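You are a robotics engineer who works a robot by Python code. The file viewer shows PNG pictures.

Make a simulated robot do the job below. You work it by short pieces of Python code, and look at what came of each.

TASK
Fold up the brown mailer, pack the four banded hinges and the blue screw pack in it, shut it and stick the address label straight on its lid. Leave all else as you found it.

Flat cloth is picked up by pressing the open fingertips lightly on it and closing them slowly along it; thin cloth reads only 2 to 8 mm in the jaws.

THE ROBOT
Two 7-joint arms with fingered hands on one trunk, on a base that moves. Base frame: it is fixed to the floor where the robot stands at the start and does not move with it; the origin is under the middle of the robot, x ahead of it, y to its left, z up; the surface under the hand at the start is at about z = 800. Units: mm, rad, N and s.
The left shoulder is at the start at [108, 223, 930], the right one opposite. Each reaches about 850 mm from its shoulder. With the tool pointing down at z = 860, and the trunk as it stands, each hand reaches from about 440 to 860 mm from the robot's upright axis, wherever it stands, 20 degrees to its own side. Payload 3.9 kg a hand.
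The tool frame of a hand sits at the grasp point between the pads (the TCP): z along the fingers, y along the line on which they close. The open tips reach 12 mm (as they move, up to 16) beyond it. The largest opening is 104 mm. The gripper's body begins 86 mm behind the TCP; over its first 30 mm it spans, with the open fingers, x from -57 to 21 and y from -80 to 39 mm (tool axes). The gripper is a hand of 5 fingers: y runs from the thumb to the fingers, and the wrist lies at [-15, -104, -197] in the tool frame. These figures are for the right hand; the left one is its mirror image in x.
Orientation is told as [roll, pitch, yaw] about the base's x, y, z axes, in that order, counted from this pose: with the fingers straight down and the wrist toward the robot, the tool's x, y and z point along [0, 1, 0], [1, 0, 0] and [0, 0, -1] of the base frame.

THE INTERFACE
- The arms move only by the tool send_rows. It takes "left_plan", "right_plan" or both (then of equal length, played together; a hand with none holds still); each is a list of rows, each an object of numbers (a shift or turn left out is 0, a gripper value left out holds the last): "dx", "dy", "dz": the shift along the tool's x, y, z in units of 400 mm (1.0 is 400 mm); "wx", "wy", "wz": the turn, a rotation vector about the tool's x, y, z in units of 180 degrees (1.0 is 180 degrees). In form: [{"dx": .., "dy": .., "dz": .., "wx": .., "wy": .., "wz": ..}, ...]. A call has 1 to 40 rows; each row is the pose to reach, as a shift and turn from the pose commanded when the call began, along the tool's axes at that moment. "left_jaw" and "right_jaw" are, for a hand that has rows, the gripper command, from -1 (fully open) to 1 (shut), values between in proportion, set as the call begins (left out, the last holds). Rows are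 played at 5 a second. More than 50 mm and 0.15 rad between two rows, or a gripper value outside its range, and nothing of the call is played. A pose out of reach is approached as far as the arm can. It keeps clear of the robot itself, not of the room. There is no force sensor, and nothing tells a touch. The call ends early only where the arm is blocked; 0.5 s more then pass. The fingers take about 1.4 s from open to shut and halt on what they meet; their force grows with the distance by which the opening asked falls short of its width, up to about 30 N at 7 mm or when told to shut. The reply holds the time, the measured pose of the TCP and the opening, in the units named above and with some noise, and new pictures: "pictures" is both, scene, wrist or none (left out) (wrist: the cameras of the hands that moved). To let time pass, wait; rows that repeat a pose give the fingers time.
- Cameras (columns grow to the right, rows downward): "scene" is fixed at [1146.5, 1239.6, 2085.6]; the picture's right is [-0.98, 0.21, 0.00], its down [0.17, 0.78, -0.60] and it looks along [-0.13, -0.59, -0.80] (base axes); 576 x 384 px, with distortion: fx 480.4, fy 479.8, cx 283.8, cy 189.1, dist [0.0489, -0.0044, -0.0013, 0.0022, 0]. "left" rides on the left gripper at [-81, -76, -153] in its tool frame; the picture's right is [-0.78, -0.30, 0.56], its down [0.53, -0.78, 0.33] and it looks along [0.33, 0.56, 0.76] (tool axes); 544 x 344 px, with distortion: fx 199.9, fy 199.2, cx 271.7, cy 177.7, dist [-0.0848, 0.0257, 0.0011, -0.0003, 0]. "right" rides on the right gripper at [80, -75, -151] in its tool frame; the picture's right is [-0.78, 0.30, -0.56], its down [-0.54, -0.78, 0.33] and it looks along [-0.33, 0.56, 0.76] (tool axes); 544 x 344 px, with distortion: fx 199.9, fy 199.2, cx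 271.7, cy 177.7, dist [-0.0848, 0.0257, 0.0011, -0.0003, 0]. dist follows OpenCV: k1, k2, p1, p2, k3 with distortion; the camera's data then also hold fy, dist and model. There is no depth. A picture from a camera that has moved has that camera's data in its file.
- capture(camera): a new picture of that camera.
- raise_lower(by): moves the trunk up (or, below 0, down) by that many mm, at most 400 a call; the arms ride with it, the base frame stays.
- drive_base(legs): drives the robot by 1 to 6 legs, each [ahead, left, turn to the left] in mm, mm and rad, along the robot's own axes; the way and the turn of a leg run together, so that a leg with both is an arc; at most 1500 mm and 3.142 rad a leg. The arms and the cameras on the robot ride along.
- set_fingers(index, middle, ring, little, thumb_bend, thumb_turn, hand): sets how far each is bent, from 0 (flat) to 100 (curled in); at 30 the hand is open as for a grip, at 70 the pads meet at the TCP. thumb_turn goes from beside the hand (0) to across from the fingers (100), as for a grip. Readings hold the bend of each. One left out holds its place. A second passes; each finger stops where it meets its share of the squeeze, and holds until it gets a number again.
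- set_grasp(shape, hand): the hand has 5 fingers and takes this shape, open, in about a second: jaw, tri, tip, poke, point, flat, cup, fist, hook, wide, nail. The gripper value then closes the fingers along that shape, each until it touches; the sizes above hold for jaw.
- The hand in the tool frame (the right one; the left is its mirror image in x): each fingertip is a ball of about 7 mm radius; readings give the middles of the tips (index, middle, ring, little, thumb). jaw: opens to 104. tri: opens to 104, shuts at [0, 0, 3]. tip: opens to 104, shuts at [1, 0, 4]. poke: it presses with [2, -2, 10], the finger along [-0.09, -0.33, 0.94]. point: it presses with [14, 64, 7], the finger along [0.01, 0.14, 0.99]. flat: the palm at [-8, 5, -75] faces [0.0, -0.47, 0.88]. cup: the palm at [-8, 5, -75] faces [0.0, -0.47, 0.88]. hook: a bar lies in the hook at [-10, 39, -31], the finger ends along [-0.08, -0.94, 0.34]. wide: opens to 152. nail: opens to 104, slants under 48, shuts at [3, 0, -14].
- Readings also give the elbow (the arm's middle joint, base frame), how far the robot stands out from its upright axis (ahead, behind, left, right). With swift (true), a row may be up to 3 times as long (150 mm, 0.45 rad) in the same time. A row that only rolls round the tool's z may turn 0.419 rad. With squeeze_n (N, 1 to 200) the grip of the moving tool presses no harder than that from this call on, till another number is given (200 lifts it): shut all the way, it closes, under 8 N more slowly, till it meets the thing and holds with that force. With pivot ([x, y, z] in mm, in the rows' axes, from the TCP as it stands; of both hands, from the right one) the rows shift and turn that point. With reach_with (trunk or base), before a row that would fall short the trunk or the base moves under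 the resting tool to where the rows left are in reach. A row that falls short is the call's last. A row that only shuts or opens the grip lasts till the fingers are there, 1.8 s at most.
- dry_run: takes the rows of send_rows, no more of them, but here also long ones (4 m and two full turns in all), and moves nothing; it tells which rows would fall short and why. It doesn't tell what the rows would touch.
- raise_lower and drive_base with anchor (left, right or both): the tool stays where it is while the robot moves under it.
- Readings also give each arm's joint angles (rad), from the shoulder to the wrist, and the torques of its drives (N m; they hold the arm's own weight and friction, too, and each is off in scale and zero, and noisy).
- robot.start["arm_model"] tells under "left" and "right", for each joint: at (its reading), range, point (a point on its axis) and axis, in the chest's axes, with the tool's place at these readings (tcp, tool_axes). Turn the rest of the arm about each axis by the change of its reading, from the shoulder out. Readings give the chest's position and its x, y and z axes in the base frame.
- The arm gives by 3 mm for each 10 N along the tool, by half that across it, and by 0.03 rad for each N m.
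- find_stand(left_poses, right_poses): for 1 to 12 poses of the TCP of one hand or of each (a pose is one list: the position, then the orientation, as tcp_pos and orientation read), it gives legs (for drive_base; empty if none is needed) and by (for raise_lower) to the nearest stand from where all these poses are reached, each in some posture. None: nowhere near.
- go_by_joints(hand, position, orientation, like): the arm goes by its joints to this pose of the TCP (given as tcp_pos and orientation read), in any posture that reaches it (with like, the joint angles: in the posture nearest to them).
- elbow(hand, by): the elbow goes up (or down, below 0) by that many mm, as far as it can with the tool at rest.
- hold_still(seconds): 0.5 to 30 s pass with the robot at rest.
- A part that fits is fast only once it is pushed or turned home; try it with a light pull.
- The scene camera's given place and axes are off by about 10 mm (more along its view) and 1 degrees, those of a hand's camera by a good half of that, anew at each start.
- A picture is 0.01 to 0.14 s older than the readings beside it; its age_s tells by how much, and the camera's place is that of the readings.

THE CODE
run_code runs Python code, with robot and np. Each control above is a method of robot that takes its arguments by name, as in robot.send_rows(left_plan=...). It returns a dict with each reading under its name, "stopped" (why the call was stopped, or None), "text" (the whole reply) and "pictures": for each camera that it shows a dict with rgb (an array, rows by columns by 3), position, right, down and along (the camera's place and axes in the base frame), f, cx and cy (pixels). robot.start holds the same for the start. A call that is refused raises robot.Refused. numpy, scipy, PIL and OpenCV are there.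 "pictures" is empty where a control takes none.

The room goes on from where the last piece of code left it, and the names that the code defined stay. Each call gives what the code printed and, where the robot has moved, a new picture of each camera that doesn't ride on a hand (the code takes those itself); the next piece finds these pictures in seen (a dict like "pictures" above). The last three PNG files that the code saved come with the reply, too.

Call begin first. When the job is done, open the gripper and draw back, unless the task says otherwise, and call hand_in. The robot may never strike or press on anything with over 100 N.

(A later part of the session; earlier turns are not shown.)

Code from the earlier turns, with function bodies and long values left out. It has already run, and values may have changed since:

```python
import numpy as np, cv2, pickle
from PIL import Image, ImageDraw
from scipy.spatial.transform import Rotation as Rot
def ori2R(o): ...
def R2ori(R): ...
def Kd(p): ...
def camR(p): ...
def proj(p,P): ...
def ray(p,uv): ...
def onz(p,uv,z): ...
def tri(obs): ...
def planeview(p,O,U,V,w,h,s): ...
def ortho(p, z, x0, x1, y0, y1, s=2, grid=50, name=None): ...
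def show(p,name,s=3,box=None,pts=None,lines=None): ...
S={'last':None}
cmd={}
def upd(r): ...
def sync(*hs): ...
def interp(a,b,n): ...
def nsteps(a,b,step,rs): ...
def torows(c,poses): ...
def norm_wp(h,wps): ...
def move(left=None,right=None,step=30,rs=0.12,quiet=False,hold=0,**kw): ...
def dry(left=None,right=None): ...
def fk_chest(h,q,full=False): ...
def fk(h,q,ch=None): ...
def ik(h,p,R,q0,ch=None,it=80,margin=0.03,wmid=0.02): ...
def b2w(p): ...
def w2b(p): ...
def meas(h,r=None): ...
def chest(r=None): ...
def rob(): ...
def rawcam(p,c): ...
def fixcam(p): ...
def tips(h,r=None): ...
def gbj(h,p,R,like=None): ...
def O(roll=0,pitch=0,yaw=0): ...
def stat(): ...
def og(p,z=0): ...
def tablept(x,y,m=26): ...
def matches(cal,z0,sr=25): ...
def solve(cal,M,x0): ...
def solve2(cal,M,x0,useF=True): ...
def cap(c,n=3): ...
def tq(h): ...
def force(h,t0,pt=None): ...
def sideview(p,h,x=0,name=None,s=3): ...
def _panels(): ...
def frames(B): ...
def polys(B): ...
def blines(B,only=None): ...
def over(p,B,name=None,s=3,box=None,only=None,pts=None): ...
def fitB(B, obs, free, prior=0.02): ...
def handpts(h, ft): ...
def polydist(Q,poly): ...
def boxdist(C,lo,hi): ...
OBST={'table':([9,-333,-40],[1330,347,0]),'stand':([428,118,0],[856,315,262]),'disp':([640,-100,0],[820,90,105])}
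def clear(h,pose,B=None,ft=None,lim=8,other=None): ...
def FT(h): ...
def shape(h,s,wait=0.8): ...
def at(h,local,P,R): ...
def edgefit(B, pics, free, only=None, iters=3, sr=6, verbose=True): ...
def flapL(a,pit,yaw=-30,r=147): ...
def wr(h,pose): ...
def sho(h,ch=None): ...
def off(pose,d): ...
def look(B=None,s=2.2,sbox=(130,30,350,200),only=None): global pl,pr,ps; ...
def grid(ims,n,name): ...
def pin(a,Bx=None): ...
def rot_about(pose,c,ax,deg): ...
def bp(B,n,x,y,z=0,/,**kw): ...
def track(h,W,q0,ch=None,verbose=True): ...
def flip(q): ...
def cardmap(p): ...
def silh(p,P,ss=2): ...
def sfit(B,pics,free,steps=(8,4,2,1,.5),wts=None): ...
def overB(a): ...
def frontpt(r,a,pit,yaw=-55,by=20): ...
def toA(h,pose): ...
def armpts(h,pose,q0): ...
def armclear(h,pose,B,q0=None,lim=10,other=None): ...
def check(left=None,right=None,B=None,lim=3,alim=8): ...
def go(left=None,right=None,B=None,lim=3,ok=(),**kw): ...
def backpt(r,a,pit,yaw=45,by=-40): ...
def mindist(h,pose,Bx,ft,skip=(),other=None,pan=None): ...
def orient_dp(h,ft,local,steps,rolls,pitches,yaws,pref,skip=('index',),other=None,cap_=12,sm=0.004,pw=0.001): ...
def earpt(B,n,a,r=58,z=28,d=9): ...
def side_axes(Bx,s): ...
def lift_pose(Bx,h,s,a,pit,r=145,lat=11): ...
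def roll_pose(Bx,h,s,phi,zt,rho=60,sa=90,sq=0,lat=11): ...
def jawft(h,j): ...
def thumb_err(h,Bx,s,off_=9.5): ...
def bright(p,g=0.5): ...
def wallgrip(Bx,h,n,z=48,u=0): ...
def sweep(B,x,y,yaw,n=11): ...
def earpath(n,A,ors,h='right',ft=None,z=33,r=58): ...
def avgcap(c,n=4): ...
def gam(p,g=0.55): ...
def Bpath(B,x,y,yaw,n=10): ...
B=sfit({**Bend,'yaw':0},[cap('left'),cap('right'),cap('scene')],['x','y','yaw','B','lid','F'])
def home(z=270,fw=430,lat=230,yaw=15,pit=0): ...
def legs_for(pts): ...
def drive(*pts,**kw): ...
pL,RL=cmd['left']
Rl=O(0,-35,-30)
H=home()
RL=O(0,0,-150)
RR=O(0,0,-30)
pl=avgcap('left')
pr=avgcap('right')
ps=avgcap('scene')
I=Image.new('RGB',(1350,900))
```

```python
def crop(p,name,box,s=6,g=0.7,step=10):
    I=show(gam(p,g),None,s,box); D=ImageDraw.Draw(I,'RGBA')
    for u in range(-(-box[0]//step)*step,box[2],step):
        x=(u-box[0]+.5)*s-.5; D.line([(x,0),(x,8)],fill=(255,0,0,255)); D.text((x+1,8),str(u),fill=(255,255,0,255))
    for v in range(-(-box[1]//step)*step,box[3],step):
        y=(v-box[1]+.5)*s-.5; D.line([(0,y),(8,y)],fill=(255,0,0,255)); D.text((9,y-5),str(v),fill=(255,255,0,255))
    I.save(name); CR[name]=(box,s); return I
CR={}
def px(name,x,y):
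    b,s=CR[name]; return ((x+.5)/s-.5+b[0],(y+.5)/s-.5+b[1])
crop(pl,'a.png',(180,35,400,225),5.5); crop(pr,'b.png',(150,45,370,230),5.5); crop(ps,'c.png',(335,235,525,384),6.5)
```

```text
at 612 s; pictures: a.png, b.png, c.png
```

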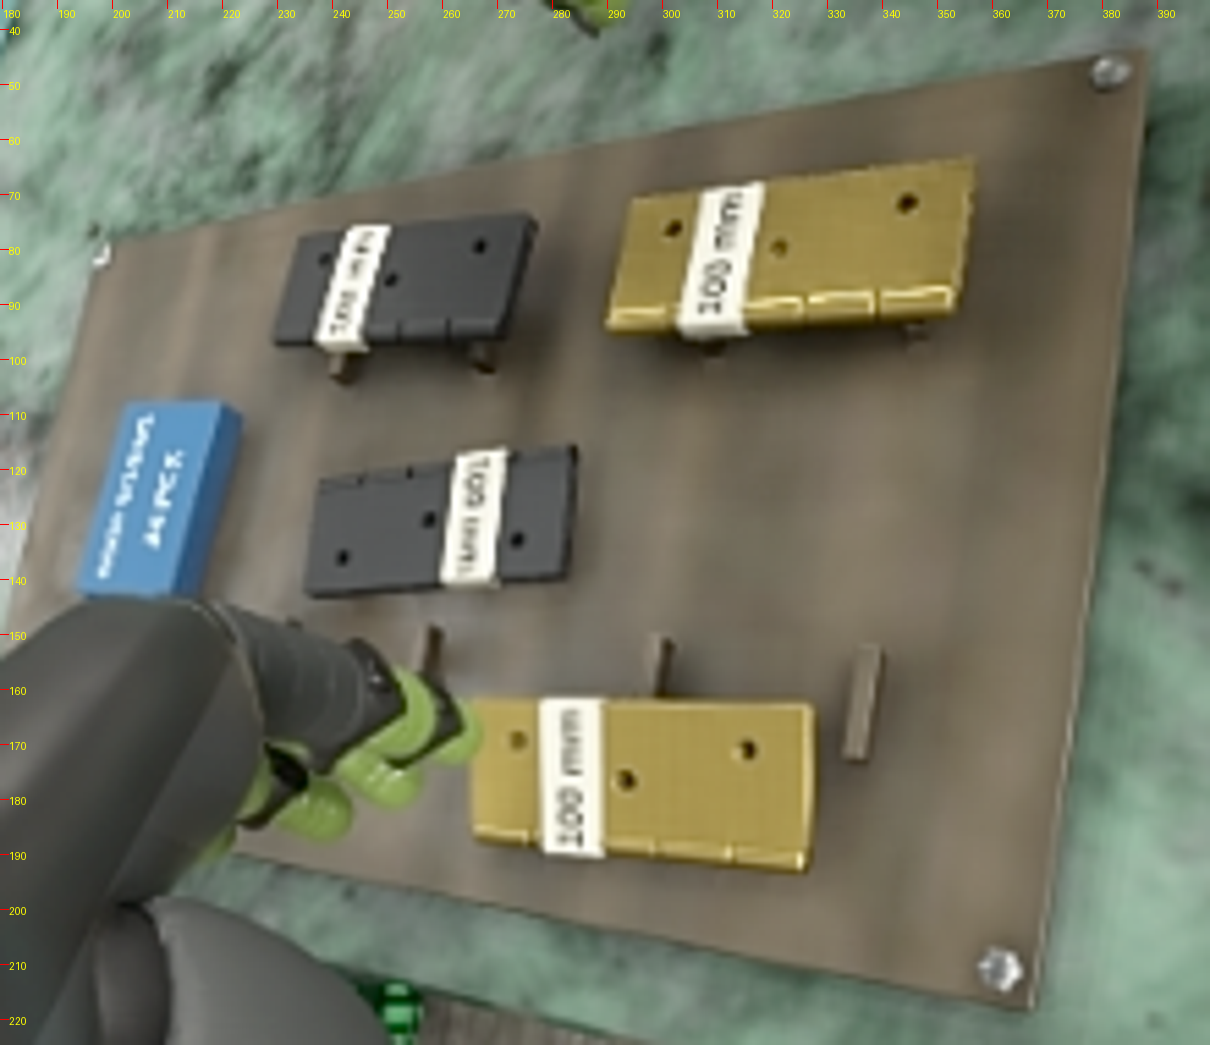

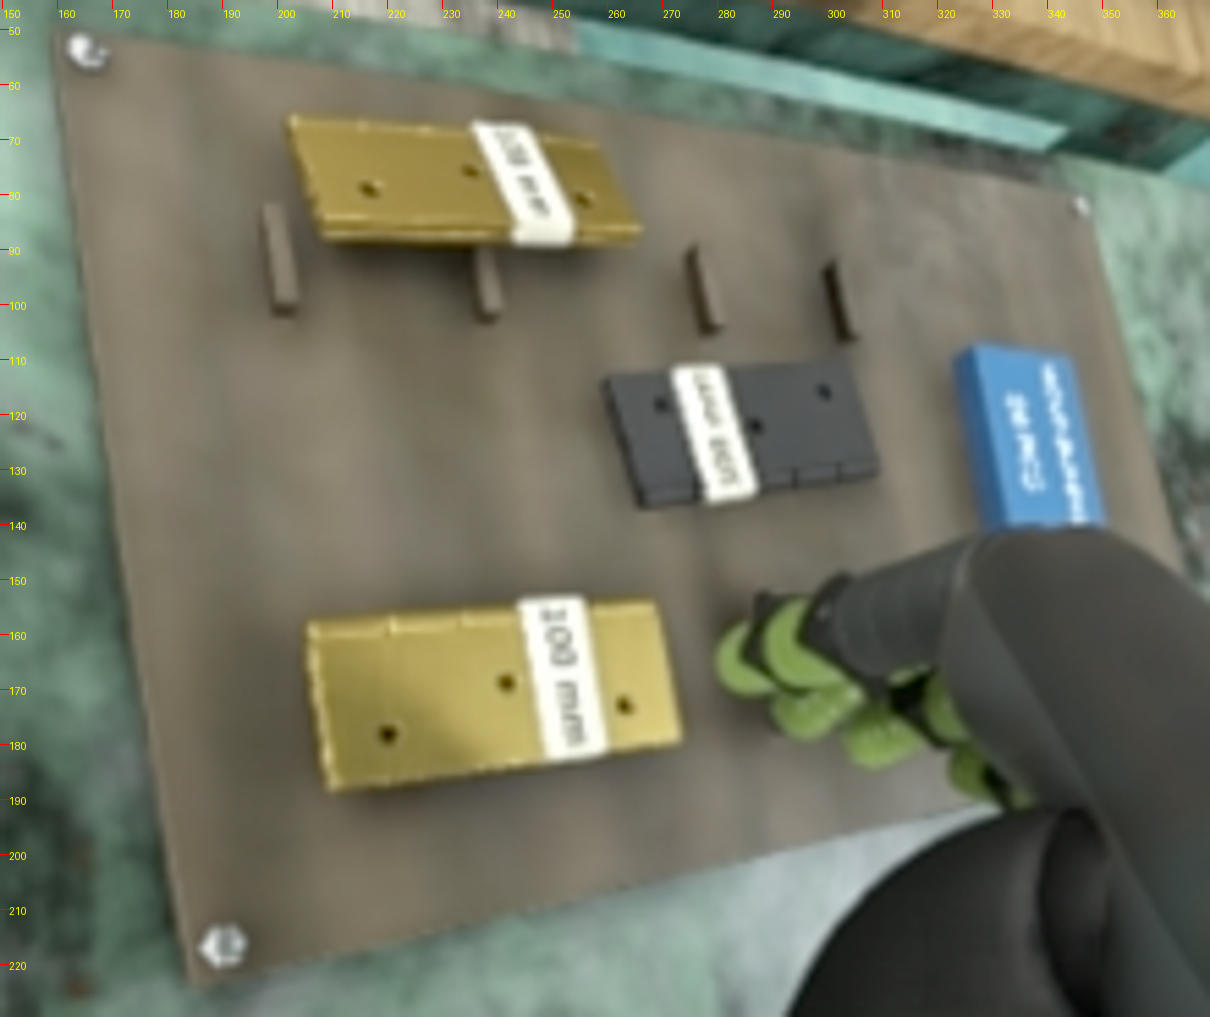

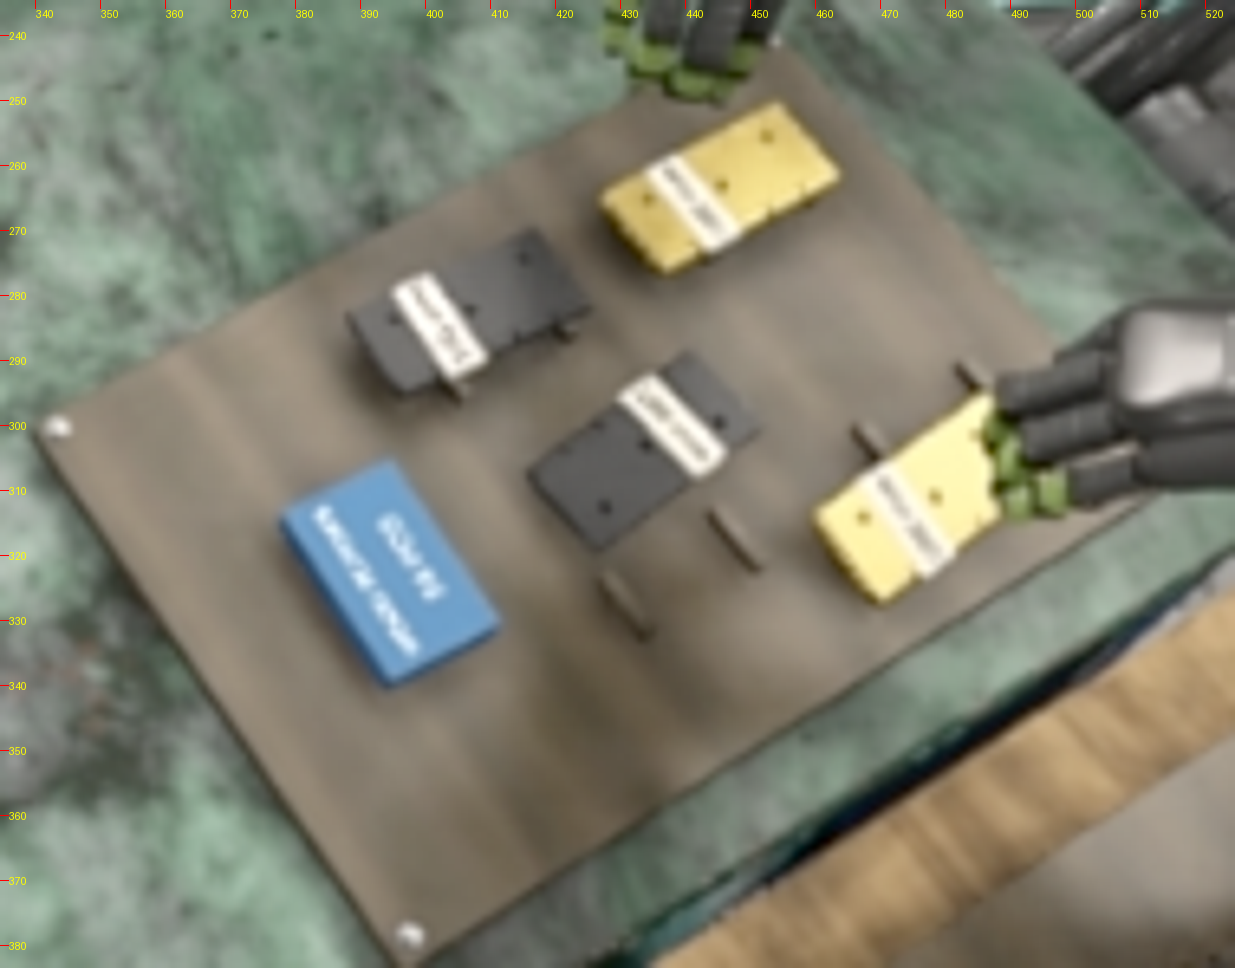

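```python
def T(a=None,b=None,c=None):
    ob=[(p,px(n,*q)) for p,n,q in ((pl,'a.png',a),(pr,'b.png',b),(ps,'c.png',c)) if q is not None]
    X,r=tri(ob); s=''
    if a and b and c: s=' ab '+str(tri(ob[:2])[0].round(1))
    return X,f'{X.round(1)} {np.round(r,1)}{s}'
pts={
'boltA':((1109,72),(224,946),None),'boltB':((999,970),(87,50),None),'boltC':((98,252),None,(57,427)),'boltD':(None,(1081,206),(410,936)),
'cornA':((1147,48),(190,990),None),'cornB':((1035,1010),(52,30),None),
'Y1h1':((907,202),(388,735),(767,135)),'Y1h2':((779,247),(507,683),(722,185)),'Y1h3':((673,228),(625,706),(649,197)),
'Y1c1':((975,158),(330,793),(778,100)),'Y1c2':((957,305),(306,622),(841,174)),'Y1c3':((607,325),(656,601),(666,274)),'Y1c4':((630,198),(683,741),(599,199)),
'K1h1':((481,245),None,(523,258)),'K1h2':((391,279),None,(469,309)),'K1h3':((326,259),None,(393,318)),
'K1c1':((532,213),None,(535,228)),'K1c2':((500,332),None,(594,310)),'K1c3':((274,341),None,(401,395)),'K1c4':((300,237),None,(347,314)),
'K2h1':((517,540),(662,405),(718,422)),'K2h2':((429,520),(756,426),(644,445)),'K2h3':((342,557),(824,392),(604,507)),
'K2c1':((573,446),(644,503),(690,351)),'K2c2':((565,577),(606,378),(762,429)),'K2c3':((305,594),(846,361),(598,549)),'K2c4':((318,478),(880,470),(527,472)),
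'Y2h1':((748,749),(369,189),None),'Y2h2':((626,779),(470,172),(936,496)),'Y2h3':((517,739),(583,200),(863,517)),
'Y2c1':((812,704),(322,229),None),'Y2c2':((806,871),(288,116),None),'Y2c3':((473,838),(598,143),(882,603)),'Y2c4':(None,(641,229),(813,516)),
'P1':((222,401),None,(388,458)),'P2':((124,403),None,(279,512)),'P3':(None,(1068,356),(390,684)),'P4':(None,(976,344),(501,622)),
'rib1':((871,647),(286,305),(962,365)),'rib1e':((856,757),(271,205),None)}
PT={}
for k,v in pts.items(): PT[k],s=T(*v); print(k,s)
```

```text
boltA [1046.   238.4   13.7] [0.6 0.6]
boltB [1288.2  240.1   15.5] [0.5 0.5]
boltC [1047.4 -165.5   13.4] [2.2 2.2]
boltD [1292.5 -164.7   14. ] [0.2 0.2]
cornA [1037.   247.2    9.8] [0.3 0.3]
cornB [1296.   248.5   11.7] [1.1 1.1]
Y1h1 [1090.7  192.6   27.8] [1.5 0.5 1.4] ab [1090.5  193.2   29.5]
Y1h2 [1100.4  157.9   27.4] [2.  0.8 1.6] ab [1100.1  159.1   29.9]
Y1h3 [1089.8  124.3   28.3] [1.6 0.9 1.3] ab [1089.6  125.2   30. ]
Y1c1 [1078.9  209.3   27.3] [0.9 0.7 1.4] ab [1078.2  209.4   27.7]
Y1c2 [1122.1  208.6   26.9] [1.7 1.  1.2] ab [1121.8  209.2   28.6]
Y1c3 [1120.6  106.9   26.6] [2.9 1.6 3.2] ab [1119.3  108.4   29.3]
Y1c4 [1077.4  106.3   26.1] [3.2 1.  3.1] ab [1077.1  108.9   30.3]
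K1h1 [1085.9   56.    27.2] [1.5 1.5]
K1h2 [1093.4   20.    26. ] [1.8 1.8]
K1h3 [1081.1  -12.2   26.3] [1.6 1.6]
K1c1 [1075.6   71.8   24.8] [2.1 2.1]
K1c2 [1118.9   68.9   24.8] [2.9 2.9]
K1c3 [1111.   -30.7   24.3] [1.8 1.8]
K1c4 [1069.5  -28.4   25.8] [1.7 1.7]
K2h1 [1185.5   84.5   17.5] [2.1 1.2 1.4] ab [1184.8   86.6   20.6]
K2h2 [1178.7   49.4   17.7] [2.  1.3 1.2] ab [1178.1   51.8   20.6]
K2h3 [1192.    16.2   17.4] [2.1 1.2 1.3] ab [1191.3   19.1   20.6]
K2c1 [1153.7   97.2   15.8] [1.9 1.  1.4] ab [1153.2   98.8   18.4]
K2c2 [1196.   101.1   13.5] [2.6 1.5 1.6] ab [1195.1  103.2   16.9]
K2c3 [1205.1    2.1   16.4] [1.9 1.3 1.2] ab [1204.3    4.5   19.1]
K2c4 [1163.2   -2.1   17.3] [2.4 0.9 2. ] ab [1162.4    1.2   20.9]
Y2h1 [1244.   173.6   30. ] [0.9 0.9]
Y2h2 [1256.8  138.7   23.9] [1.8 0.9 1.2] ab [1255.5  140.3   26.9]
Y2h3 [1249.6  103.7   26.8] [1.9 1.1 1.2] ab [1248.3  105.7   29.9]
Y2c1 [1230.7  188.3   29.5] [0.7 0.7]
Y2c2 [1272.2  190.5   19.4] [1.3 1.3]
Y2c3 [1279.4   88.9   17.1] [1.9 1.7 1.6] ab [1278.1   89.7   18.5]
Y2c4 [1241.1   84.5   28.4] [0.7 0.7]
P1 [1131.5  -52.9   22.2] [1.1 1.1]
P2 [1128.8 -108.6   23. ] [1.2 1.2]
P3 [1211.3 -114.    24.4] [0.3 0.3]
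P4 [1212.6  -58.7   25.7] [0.7 0.7]
rib1 [1214.3  197.2   15.6] [3.3 0.8 2.7] ab [1212.5  198.8   20.6]
rib1e [1241.7  199.3   21.8] [0.9 0.9]
at 612 s; pictures: none, as the robot has not moved
```

```python
print(tri([(pl,(1034/2.2,582/2.2)),(pr,(127/2.2,46/2.2))]))
IT={'Y1':dict(c=[1099.7,158.5,24],yaw=0,pit=0,sz=(43,100,9)),'K1':dict(c=[1093.7,20.5,23.5],yaw=-4,pit=0,sz=(43,100,9)),
    'K2':dict(c=[1179.2,51,14],yaw=5.4,pit=0,sz=(43,100,9)),'Y2':dict(c=[1254.5,138.5,20],yaw=5,pit=14,sz=(43,100,9)),
    'P':dict(c=[1171,-84,17],yaw=-4,pit=0,sz=(82,56,17))}
def itR(it): return Rot.from_euler('yz',[it['pit'],it['yaw']],degrees=True).as_matrix()
def itlines(it,R=None,c=None):
    R=itR(it) if R is None else R; c=np.array(it['c'] if c is None else c,float); h=np.array(it['sz'])/2; L=[]
    q=[(-1,-1),(1,-1),(1,1),(-1,1)]
    for i in range(4):
        a,b=q[i],q[(i+1)%4]
        for z in (1,-1): L.append((c+R@(h*[*a,z]),c+R@(h*[*b,z])))
    return L
def jv(w): return float(1-2*w/104)
gY1=at('right',[-2,0,3.5],np.array(IT['Y1']['c'])+[0,0,1],itR(IT['Y1'])@O(0,0,0))
gY2=at('left',[2,0,3.5],np.array(IT['Y2']['c'])+[0,0,2],itR(IT['Y2'])@O(0,0,180))
print(check(right=[off(gY1,[0,0,70]),gY1],left=[(np.array([1330,230,180.]),None)],B=B)); 
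go(right=[off(gY1,[0,0,70]),off(gY1,[0,0,30])],left=[(np.array([1330,230,180.]),None)],B=B,right_jaw=jv(64))
pl=avgcap('left',3);pr=avgcap('right',3)
LL=sum([itlines(v) for v in IT.values()],[])
show(gam(pl,.8),'a.png',3,(140,0,520,260),lines=LL,pts=tips('right')); show(gam(pr,.8),'b.png',3,(100,60,480,320),lines=LL,pts=tips('right'))
print(tips('right').round(1)); stat()
```

```text
(array([1325.00713096,  359.53257811,   -1.29019702]), [1.3419377101436334, 1.34193771014363])
{('r', 0, 'stand:arm'): -12, ('r', 1, 'stand:arm'): -35}
Traceback (most recent call last):
  File "code101", line 17, in <module>
    go(right=[off(gY1,[0,0,70]),off(gY1,[0,0,30])],left=[(np.array([1330,230,180.]),None)],B=B,right_jaw=jv(64))
    ~~^^^^^^^^^^^^^^^^^^^^^^^^^^^^^^^^^^^^^^^^^^^^^^^^^^^^^^^^^^^^^^^^^^^^^^^^^^^^^^^^^^^^^^^^^^^^^^^^^^^^^^^^^^
RuntimeError: clearance {('r', 0, 'stand:arm'): -12, ('r', 1, 'stand:arm'): -35}
at 614 s; pictures: scene
```

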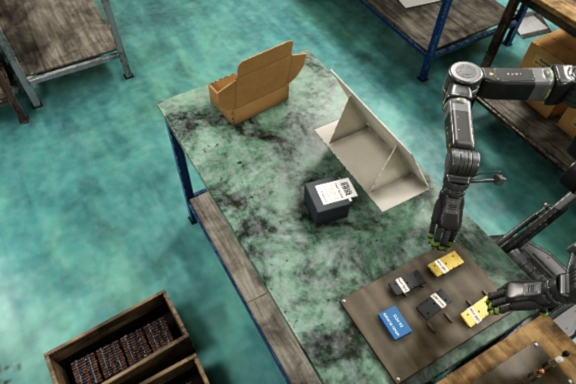

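```python
OBST['stand']=([428,118,0],[858,200,262]); OBST['stand2']=([428,200,0],[858,240,205]); OBST['stand3']=([428,240,0],[858,280,135]); OBST['stand4']=([428,280,0],[858,320,70])
q,C,Rr=armpts('right',gY1,S['last']['right_joint angles']); print(C.round(),q.round(2))
print(armclear('right',gY1,B,lim=100))
stat()
```

```text
[[995. 146. 226.]
 [968. 181. 232.]
 [942. 215. 238.]
 [916. 249. 243.]
 [890. 282. 249.]
 [864. 316. 255.]
 [838. 350. 261.]
 [812. 384. 266.]
 [844. 456. 290.]
 [875. 528. 313.]
 [907. 600. 337.]] [ 1.3   0.45 -1.44  1.18  1.85 -1.06 -1.03]
(array([ 1.29712075,  0.44840294, -1.43648621,  1.17876342,  1.8501586 , -1.06201228, -1.02580868]), {'stand:arm': 34, 'stand2:arm': 27, 'stand3:arm': 77})
left [1310.1  168.4  129.9] [   0.1   11.9 -140.1] jaw 96.8 [30.0, 30.0, 30.0, 30.0, 34.0, 97.0] q [1.895, 0.677, -2.019, 1.602, 1.791, -0.859, -0.023] elbow [1576.  403.  427.]
right [1039.8  169.4  127.9] [ -0.2  12.  -40.2] jaw 98.4 [30.0, 30.0, 30.0, 34.0, 34.0, 97.0] q [1.59, 0.649, -1.576, 1.576, 1.52, -1.11, 0.054] elbow [751. 399. 351.]
robot [1163.694  691.315   -1.58 ] chest [1162.  707.  362.] tilt -0.0 [-272.0, 119.0] t 607.5
at 614 s; pictures: none, as the robot has not moved
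```

```python
go(left=(np.array([1290,250,210.]),O(0,5,-140)),right=(np.array([1010,190,160.]),O(0,5,-30)),B=B)
drive((1250,665))
print(armclear('right',gY1,B,lim=100))
go(right=[off(gY1,[0,0,70]),off(gY1,[0,0,30])],left=[(np.array([1330,200,150.]),O(0,10,-150))],B=B,right_jaw=jv(64))
pl=avgcap('left',3);pr=avgcap('right',3)
LL=sum([itlines(v) for v in IT.values()],[])
show(gam(pl,.8),'a.png',3,(140,0,520,260),lines=LL,pts=tips('right')); show(gam(pr,.8),'b.png',3,(100,60,480,320),lines=LL,pts=tips('right'))
print(tips('right').round(1)); stat()
```

```text
left at [1290.1  249.4  209.8] err [ 0.1 -0.6 -0.2] rot 0.005 w 96.8 t 617.8
right at [1009.7  189.4  158.2] err [-0.3 -0.6 -1.8] rot 0.003 w 98.4 t 617.8
drive None [1251.564  665.076   -1.578] t 619.6 []
(array([ 1.27626448,  0.68973039, -1.4286699 ,  1.34759   ,  1.90281703, -1.08426856, -1.10478049]), {'stand:arm': 43, 'stand2:arm': 36, 'stand3:arm': 83})
Traceback (most recent call last):
  File "code103", line 4, in <module>
    go(right=[off(gY1,[0,0,70]),off(gY1,[0,0,30])],left=[(np.array([1330,200,150.]),O(0,10,-150))],B=B,right_jaw=jv(64))
    ~~^^^^^^^^^^^^^^^^^^^^^^^^^^^^^^^^^^^^^^^^^^^^^^^^^^^^^^^^^^^^^^^^^^^^^^^^^^^^^^^^^^^^^^^^^^^^^^^^^^^^^^^^^^^^^^^^^^
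RuntimeError: clearance {('l', 0, 'rack:thumb'): -5, ('l', 1, 'rack:thumb'): 1}
at 620 s; pictures: scene
```

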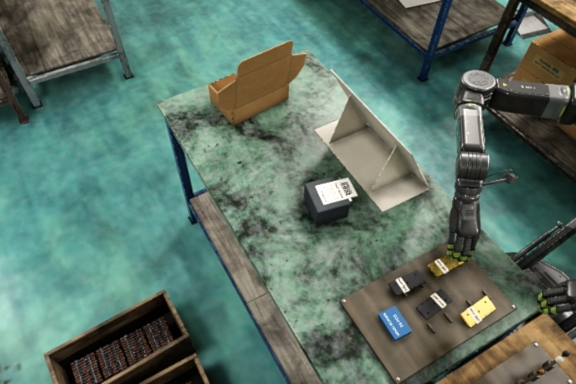

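```python
pl=cap('left');pr=cap('right');ps=cap('scene')
crop(pl,'a.png',(100,120,460,344),3.3,step=20); crop(pr,'b.png',(180,0,500,160),3.6,step=20); crop(ps,'c.png',(476,290,576,384),8)
```

```text
at 623 s; pictures: a.png, b.png, c.png
```

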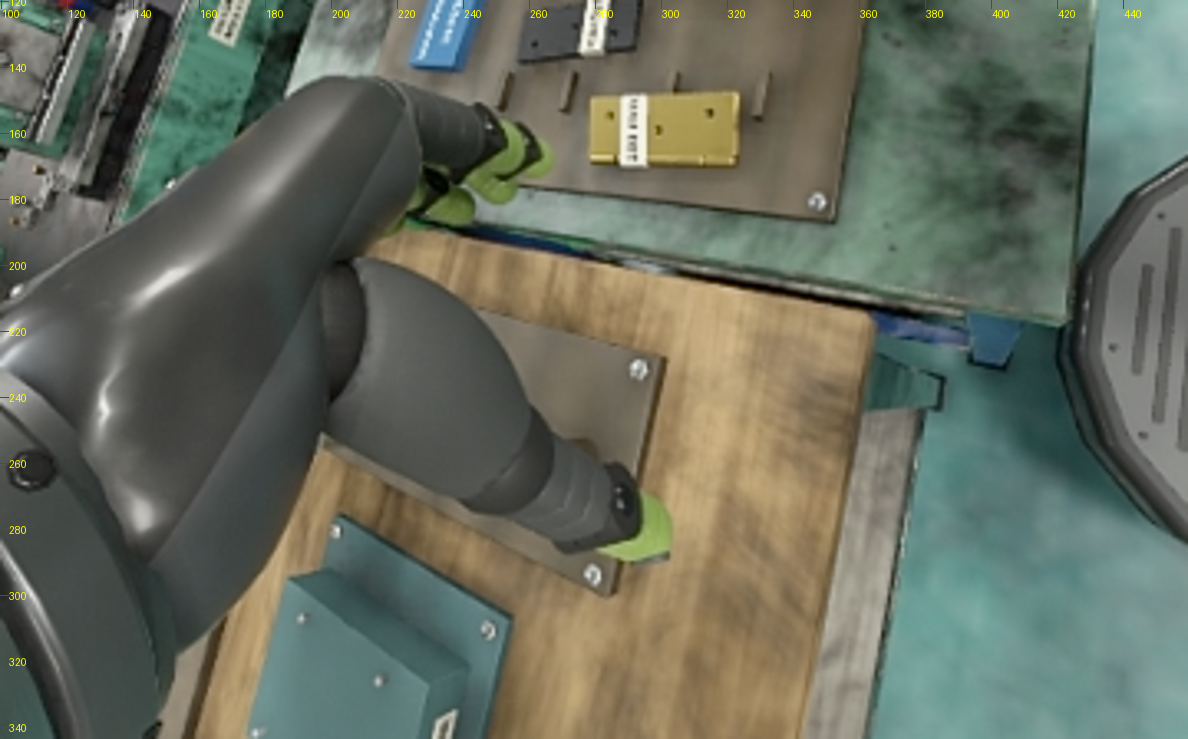

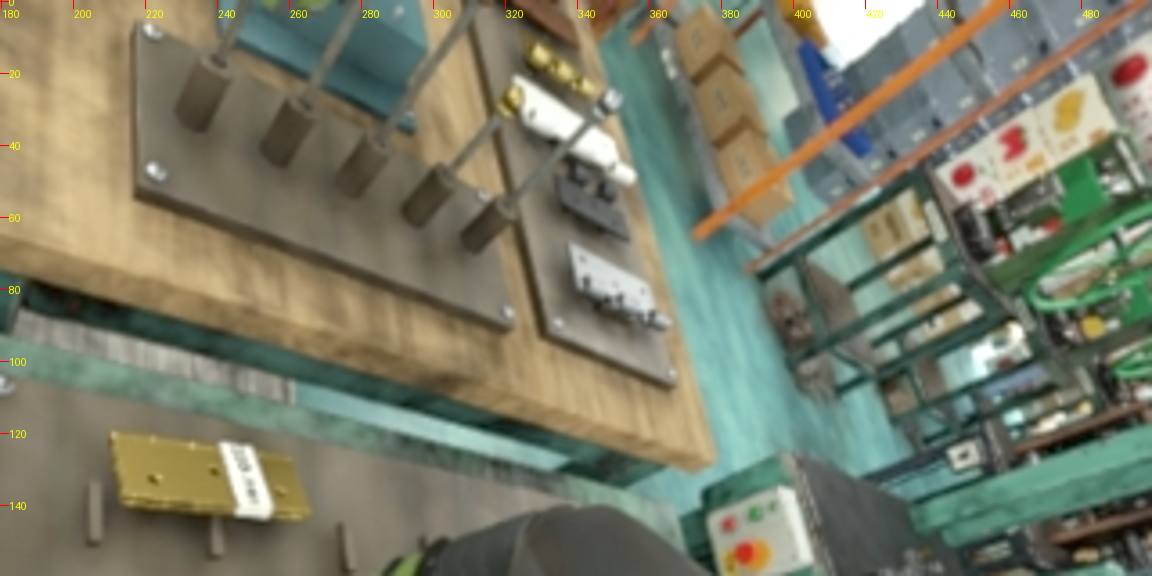

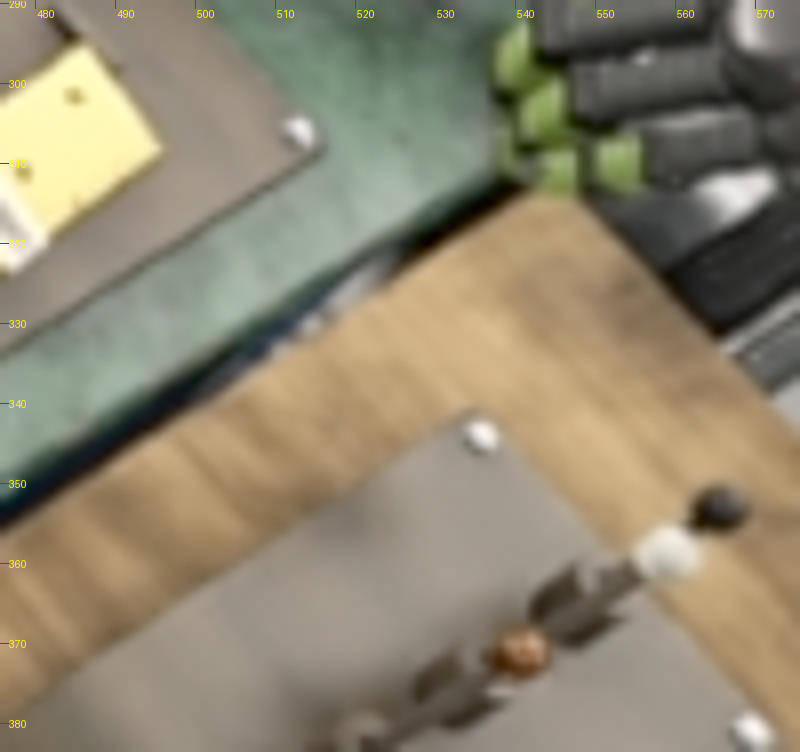

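```python
print(T((638,370),(157,172),(481,436))[1]); X2=T((593,574),(152,33),(750,732)); print(X2[1])
zb=X2[0][2]-4
for q in ((200,120),(280,155),(355,187),(420,215),(477,243)): print(onz(pr,px('b.png',*q),zb).round())
def onx(p,uv,x):
    v=ray(p,uv)[0]; return p['position']+v*(x-p['position'][0])/v[0]
xr=onz(pr,px('b.png',355,187),zb)[0,0]
for q in ((513,98),(610,100)): print(onx(pr,px('b.png',*q),xr).round())
for q in ((720,508),(668,552),(520,652)): print(onx(ps,px('c.png',*q),xr).round())
```

```text
[1398.1  179.1   62. ] [1.1 0.8 0.8] ab [1396.9  180.    63.8]
[1500.4  179.7   61.4] [1.1 1.  0.7] ab [1498.4  180.8   63.5]
[[1456.  153.   57.]]
[[1456.  103.   57.]]
[[1457.   50.   57.]]
[[1459.   -3.   57.]]
[[1458.  -53.   57.]]
[1457.    3.  149.]
[1457.  -47.  176.]
[ 1457. -1493.  2583.]
[ 1457. -2461.  4088.]
[ 1457. -2158.  3829.]
at 623 s; pictures: none, as the robot has not moved
```

```python
OBST['rack']=([1435,-70,0],[1480,175,270]); OBST['bench']=([1338,-330,0],[2200,300,66])
gY1=at('left',[2,0,3.5],np.array(IT['Y1']['c'])+[0,0,1],itR(IT['Y1'])@O(0,0,180))
gY2=at('right',[-7,0,3.5],np.array(IT['Y2']['c'])+[0,0,2],itR(IT['Y2'])@O(0,0,0))
go(right=[(np.array([930,330,260.]),O(0,15,-50))],left=[(np.array([1280,230,210.]),O(0,5,-150))],B=B)
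print(check(left=[off(gY1,[0,0,70]),gY1],B=B))
go(left=[off(gY1,[0,0,70]),off(gY1,[0,0,30])],B=B,left_jaw=jv(64))
pl=avgcap('left',3);pr=avgcap('right',3)
LL=sum([itlines(v) for v in IT.values()],[])
show(gam(pl,.8),'a.png',3,(80,60,460,320),lines=LL,pts=tips('left')); show(gam(pr,.8),'b.png',3,(100,0,480,260),lines=LL,pts=tips('left'))
print(tips('left').round(1)); stat()
```

```text
left at [1280.5  230.2  211.4] err [0.5 0.2 1.4] rot 0.008 w 96.8 t 629.0
right at [927.6 329.6 259.5] err [-2.4 -0.4 -0.5] rot 0.005 w 98.4 t 629.0
{}
left at [1098.7  160.7   58.5] err [-1.   0.2  0. ] rot 0.004 w 64.2 t 633.0
[[1059.7  166.9   54.6]
 [1060.5  149.9   54.4]
 [1058.9  133.6   59.1]
 [1057.7  117.2   71. ]
 [1139.7  161.8   55.6]]
left [1098.7  160.7   58.5] [   0.1    0.1 -179.8] jaw 64.2 [46.0, 45.0, 45.0, 46.0, 45.0, 99.0] q [1.494, 0.007, -1.709, 1.026, 1.948, -0.852, -0.724] elbow [1454.  315.  311.]
right [927.6 329.3 259.5] [  0.   14.7 -49.9] jaw 98.4 [30.0, 30.0, 30.0, 34.0, 34.0, 97.0] q [1.831, 1.422, -1.365, 2.147, 1.806, -1.51, 0.058] elbow [705. 579. 376.]
robot [1251.373  665.135   -1.578] chest [1247.  680.  360.] tilt -0.003 [-274.0, 118.0] t 633.0
at 633 s; pictures: scene, a.png, b.png
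```

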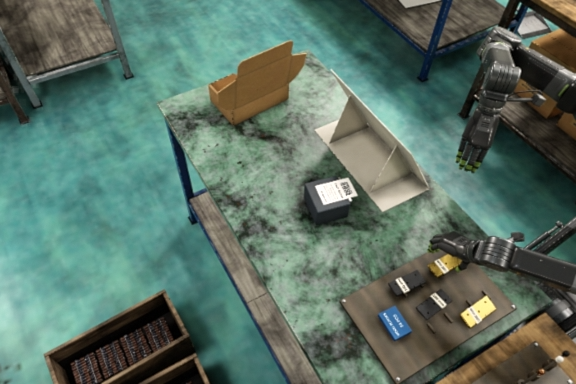

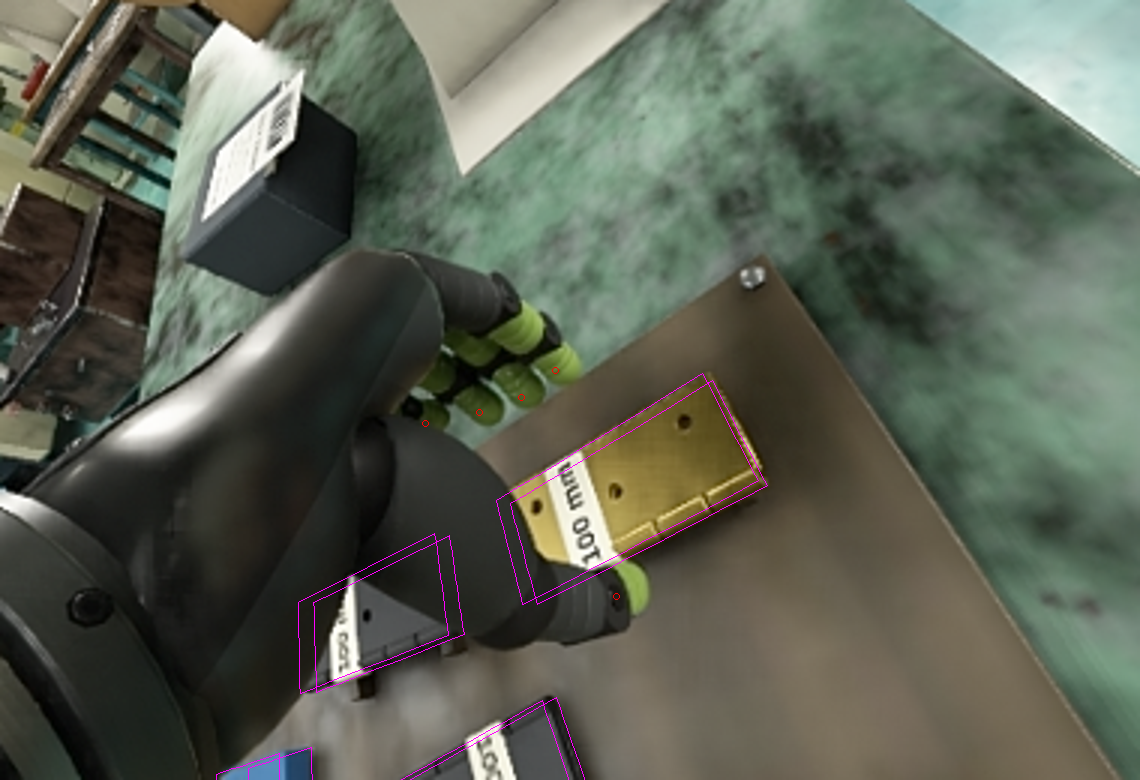

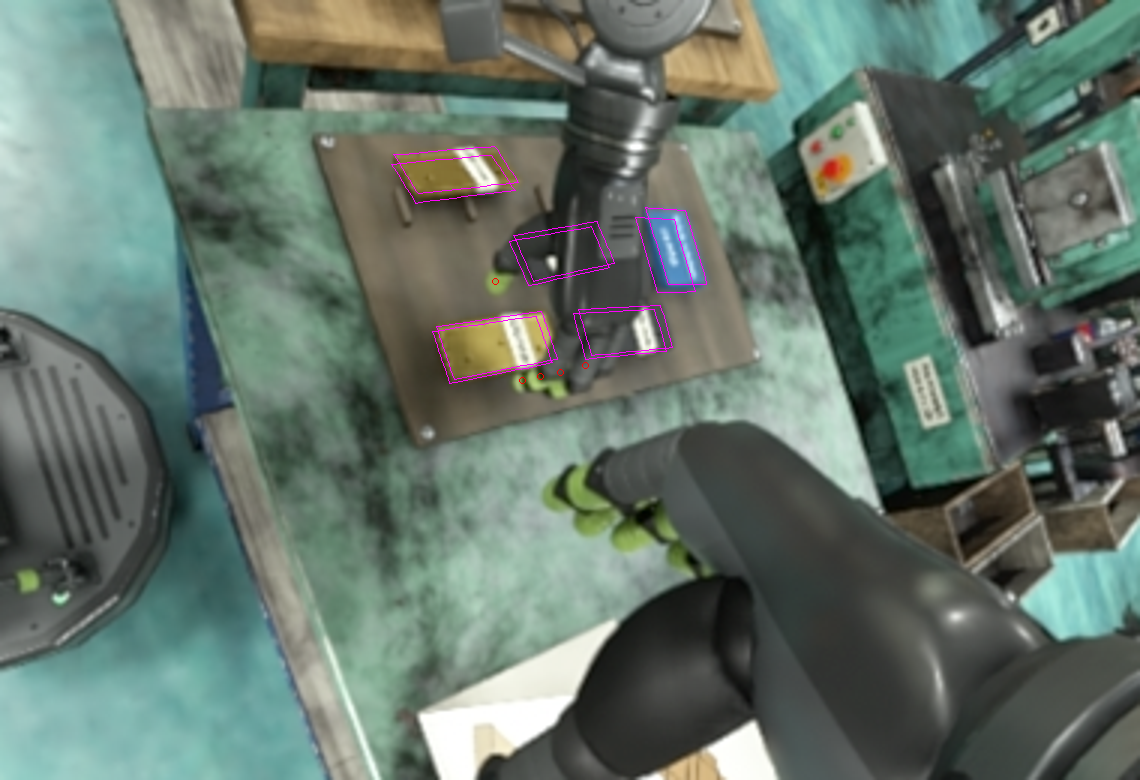

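```python
go(left=off(gY1,[0.5,0,-1]),step=8,hold=1)
print(tips('left').round(1))
go(left=(None,None),left_jaw=1,squeeze_n=20,hold=4)
print(tips('left').round(1))
go(left=off(cmd['left'],[0,0,40]),step=8,hold=1)
print(tips('left').round(1))
pl=avgcap('left',2);pr=avgcap('right',2)
HELD={}
def setheld(h,k,g):
    it=IT[k]; HELD[h]=(k,g[1].T@(np.array(it['c'])-g[0]),g[1].T@itR(it))
def heldlines(h):
    k,c,R=HELD[h]; p,Rh=meas(h); return itlines(IT[k],Rh@R,Rh@c+p)
setheld('left','Y1',off(gY1,[0,0,-1]))
show(gam(pl,.8),'a.png',4,(130,100,400,300),lines=heldlines('left')); show(gam(pr,.8),'b.png',5,(180,20,380,170),lines=heldlines('left'))
```

```text
left at [1101.1  160.1   27.1] err [ 0.9 -0.4 -0.4] rot 0.004 w 64.2 t 634.4
[[1062.1  166.3   23.2]
 [1062.9  149.3   23. ]
 [1061.3  133.    27.7]
 [1060.1  116.6   39.6]
 [1142.1  161.2   24.2]]
left at [1101.1  160.    27. ] err [ 0.9 -0.5 -0.5] rot 0.004 w 35.6 t 636.3
[[1075.9  166.6   22.4]
 [1076.5  149.9   23. ]
 [1076.5  131.7   26.4]
 [1078.6  116.5   39.3]
 [1129.2  161.4   24.6]]
left at [1101.1  159.7   68.6] err [ 0.9 -0.8  1.1] rot 0.004 w 35.0 t 637.7
[[1075.9  166.3   64. ]
 [1076.5  149.6   64.6]
 [1076.5  131.4   68. ]
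 [1080.4  116.8   81.3]
 [1129.2  161.    66.2]]
at 638 s; pictures: scene, a.png, b.png
```

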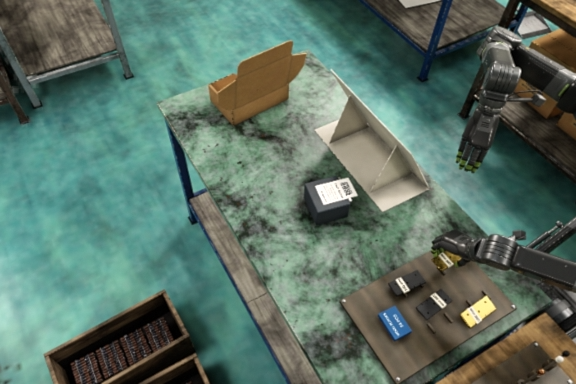

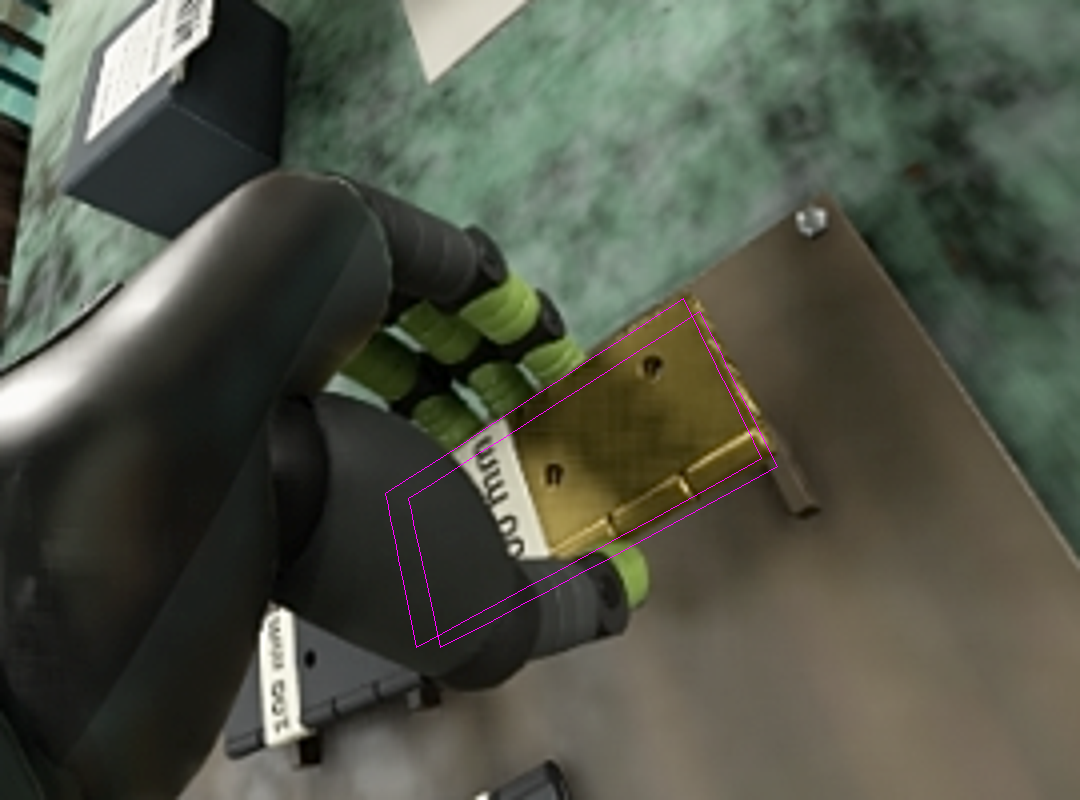

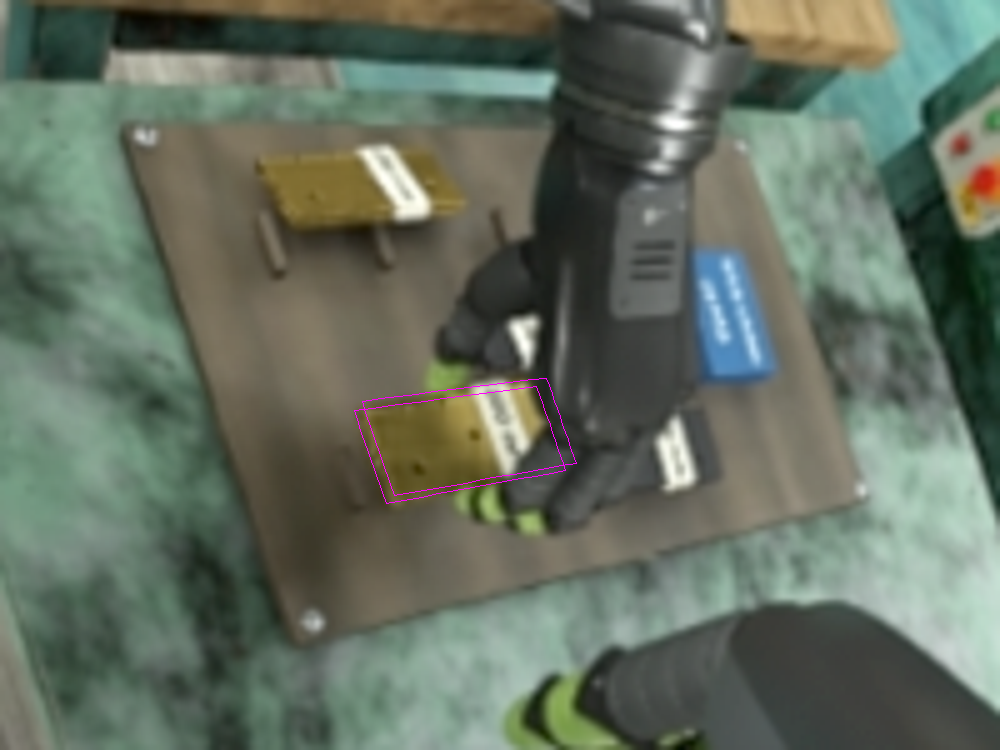

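```python
go(left=[off(cmd['left'],[0,20,90]),(np.array([1380,320,230.]),O(0,0,-140))],B=B,step=20)
print(check(right=[off(gY2,[0,0,90]),gY2],B=B))
go(right=[off(gY2,[-30,20,110]),off(gY2,-gY2[1][:,2]*30)],B=B,right_jaw=jv(60))
pl=avgcap('left',3);pr=avgcap('right',3)
LL=sum([itlines(v) for k,v in IT.items() if k!='Y1'],[])
show(gam(pl,.8),'a.png',3,(80,0,460,260),lines=LL,pts=tips('right')); show(gam(pr,.8),'b.png',4,(140,80,420,300),lines=LL,pts=tips('right'))
print(tips('right').round(1)); stat()
```

```text
left at [1379.6  320.1  230.1] err [-0.4  0.1  0.1] rot 0.003 w 34.8 t 642.7
{('r', 1, 'table:middle'): 0, ('r', 1, 'table:index'): 1}
Traceback (most recent call last):
  File "code108", line 3, in <module>
    go(right=[off(gY2,[-30,20,110]),off(gY2,-gY2[1][:,2]*30)],B=B,right_jaw=jv(60))
    ~~^^^^^^^^^^^^^^^^^^^^^^^^^^^^^^^^^^^^^^^^^^^^^^^^^^^^^^^^^^^^^^^^^^^^^^^^^^^^^
RuntimeError: clearance {('r', 1, 'bench:middle'): 1}
at 643 s; pictures: scene
```

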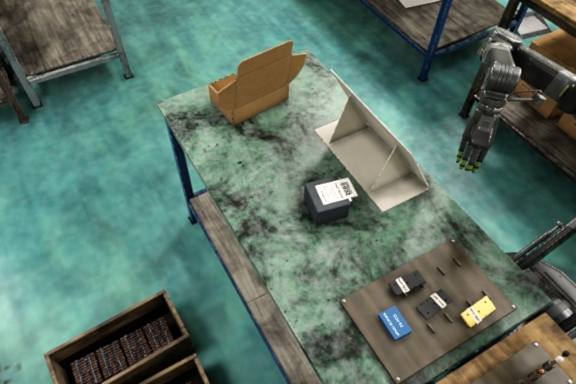

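```python
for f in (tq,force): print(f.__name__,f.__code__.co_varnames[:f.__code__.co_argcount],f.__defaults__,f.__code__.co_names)
go(right=(None,None),right_jaw=jv(56),hold=3)
it=IT['Y2']; gY2=at('right',[-7,0,3.5],[1254.5,138.5,21.5],Rot.from_euler('yz',[8,5],degrees=True).as_matrix()@O(0,0,0))
go(right=[off(gY2,[-30,20,110]),off(gY2,[0,0,22])],B=B)
pl=avgcap('left',3);pr=avgcap('right',3)
LL=sum([itlines(v) for k,v in IT.items() if k!='Y1'],[])
show(gam(pl,.8),'a.png',3,(80,0,460,260),lines=LL,pts=tips('right')); show(gam(pr,.8),'b.png',4,(140,80,420,300),lines=LL,pts=tips('right'))
print(tips('right').round(1)); stat()
```

```text
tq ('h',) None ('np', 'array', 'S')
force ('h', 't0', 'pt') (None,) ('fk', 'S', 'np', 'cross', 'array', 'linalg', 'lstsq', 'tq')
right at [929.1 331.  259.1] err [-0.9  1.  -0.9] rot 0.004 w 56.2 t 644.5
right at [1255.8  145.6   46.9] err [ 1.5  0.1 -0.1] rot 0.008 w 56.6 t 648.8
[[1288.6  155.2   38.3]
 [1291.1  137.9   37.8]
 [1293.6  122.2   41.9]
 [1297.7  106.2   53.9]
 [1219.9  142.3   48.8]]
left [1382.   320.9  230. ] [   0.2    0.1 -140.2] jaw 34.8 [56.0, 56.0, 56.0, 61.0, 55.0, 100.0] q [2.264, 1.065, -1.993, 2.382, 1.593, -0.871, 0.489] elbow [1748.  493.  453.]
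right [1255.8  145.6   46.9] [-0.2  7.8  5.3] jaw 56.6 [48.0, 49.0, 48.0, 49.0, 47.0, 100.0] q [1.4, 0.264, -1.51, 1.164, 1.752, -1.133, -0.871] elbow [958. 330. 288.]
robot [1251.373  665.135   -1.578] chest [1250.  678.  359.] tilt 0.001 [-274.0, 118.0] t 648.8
at 649 s; pictures: scene, a.png, b.png
```

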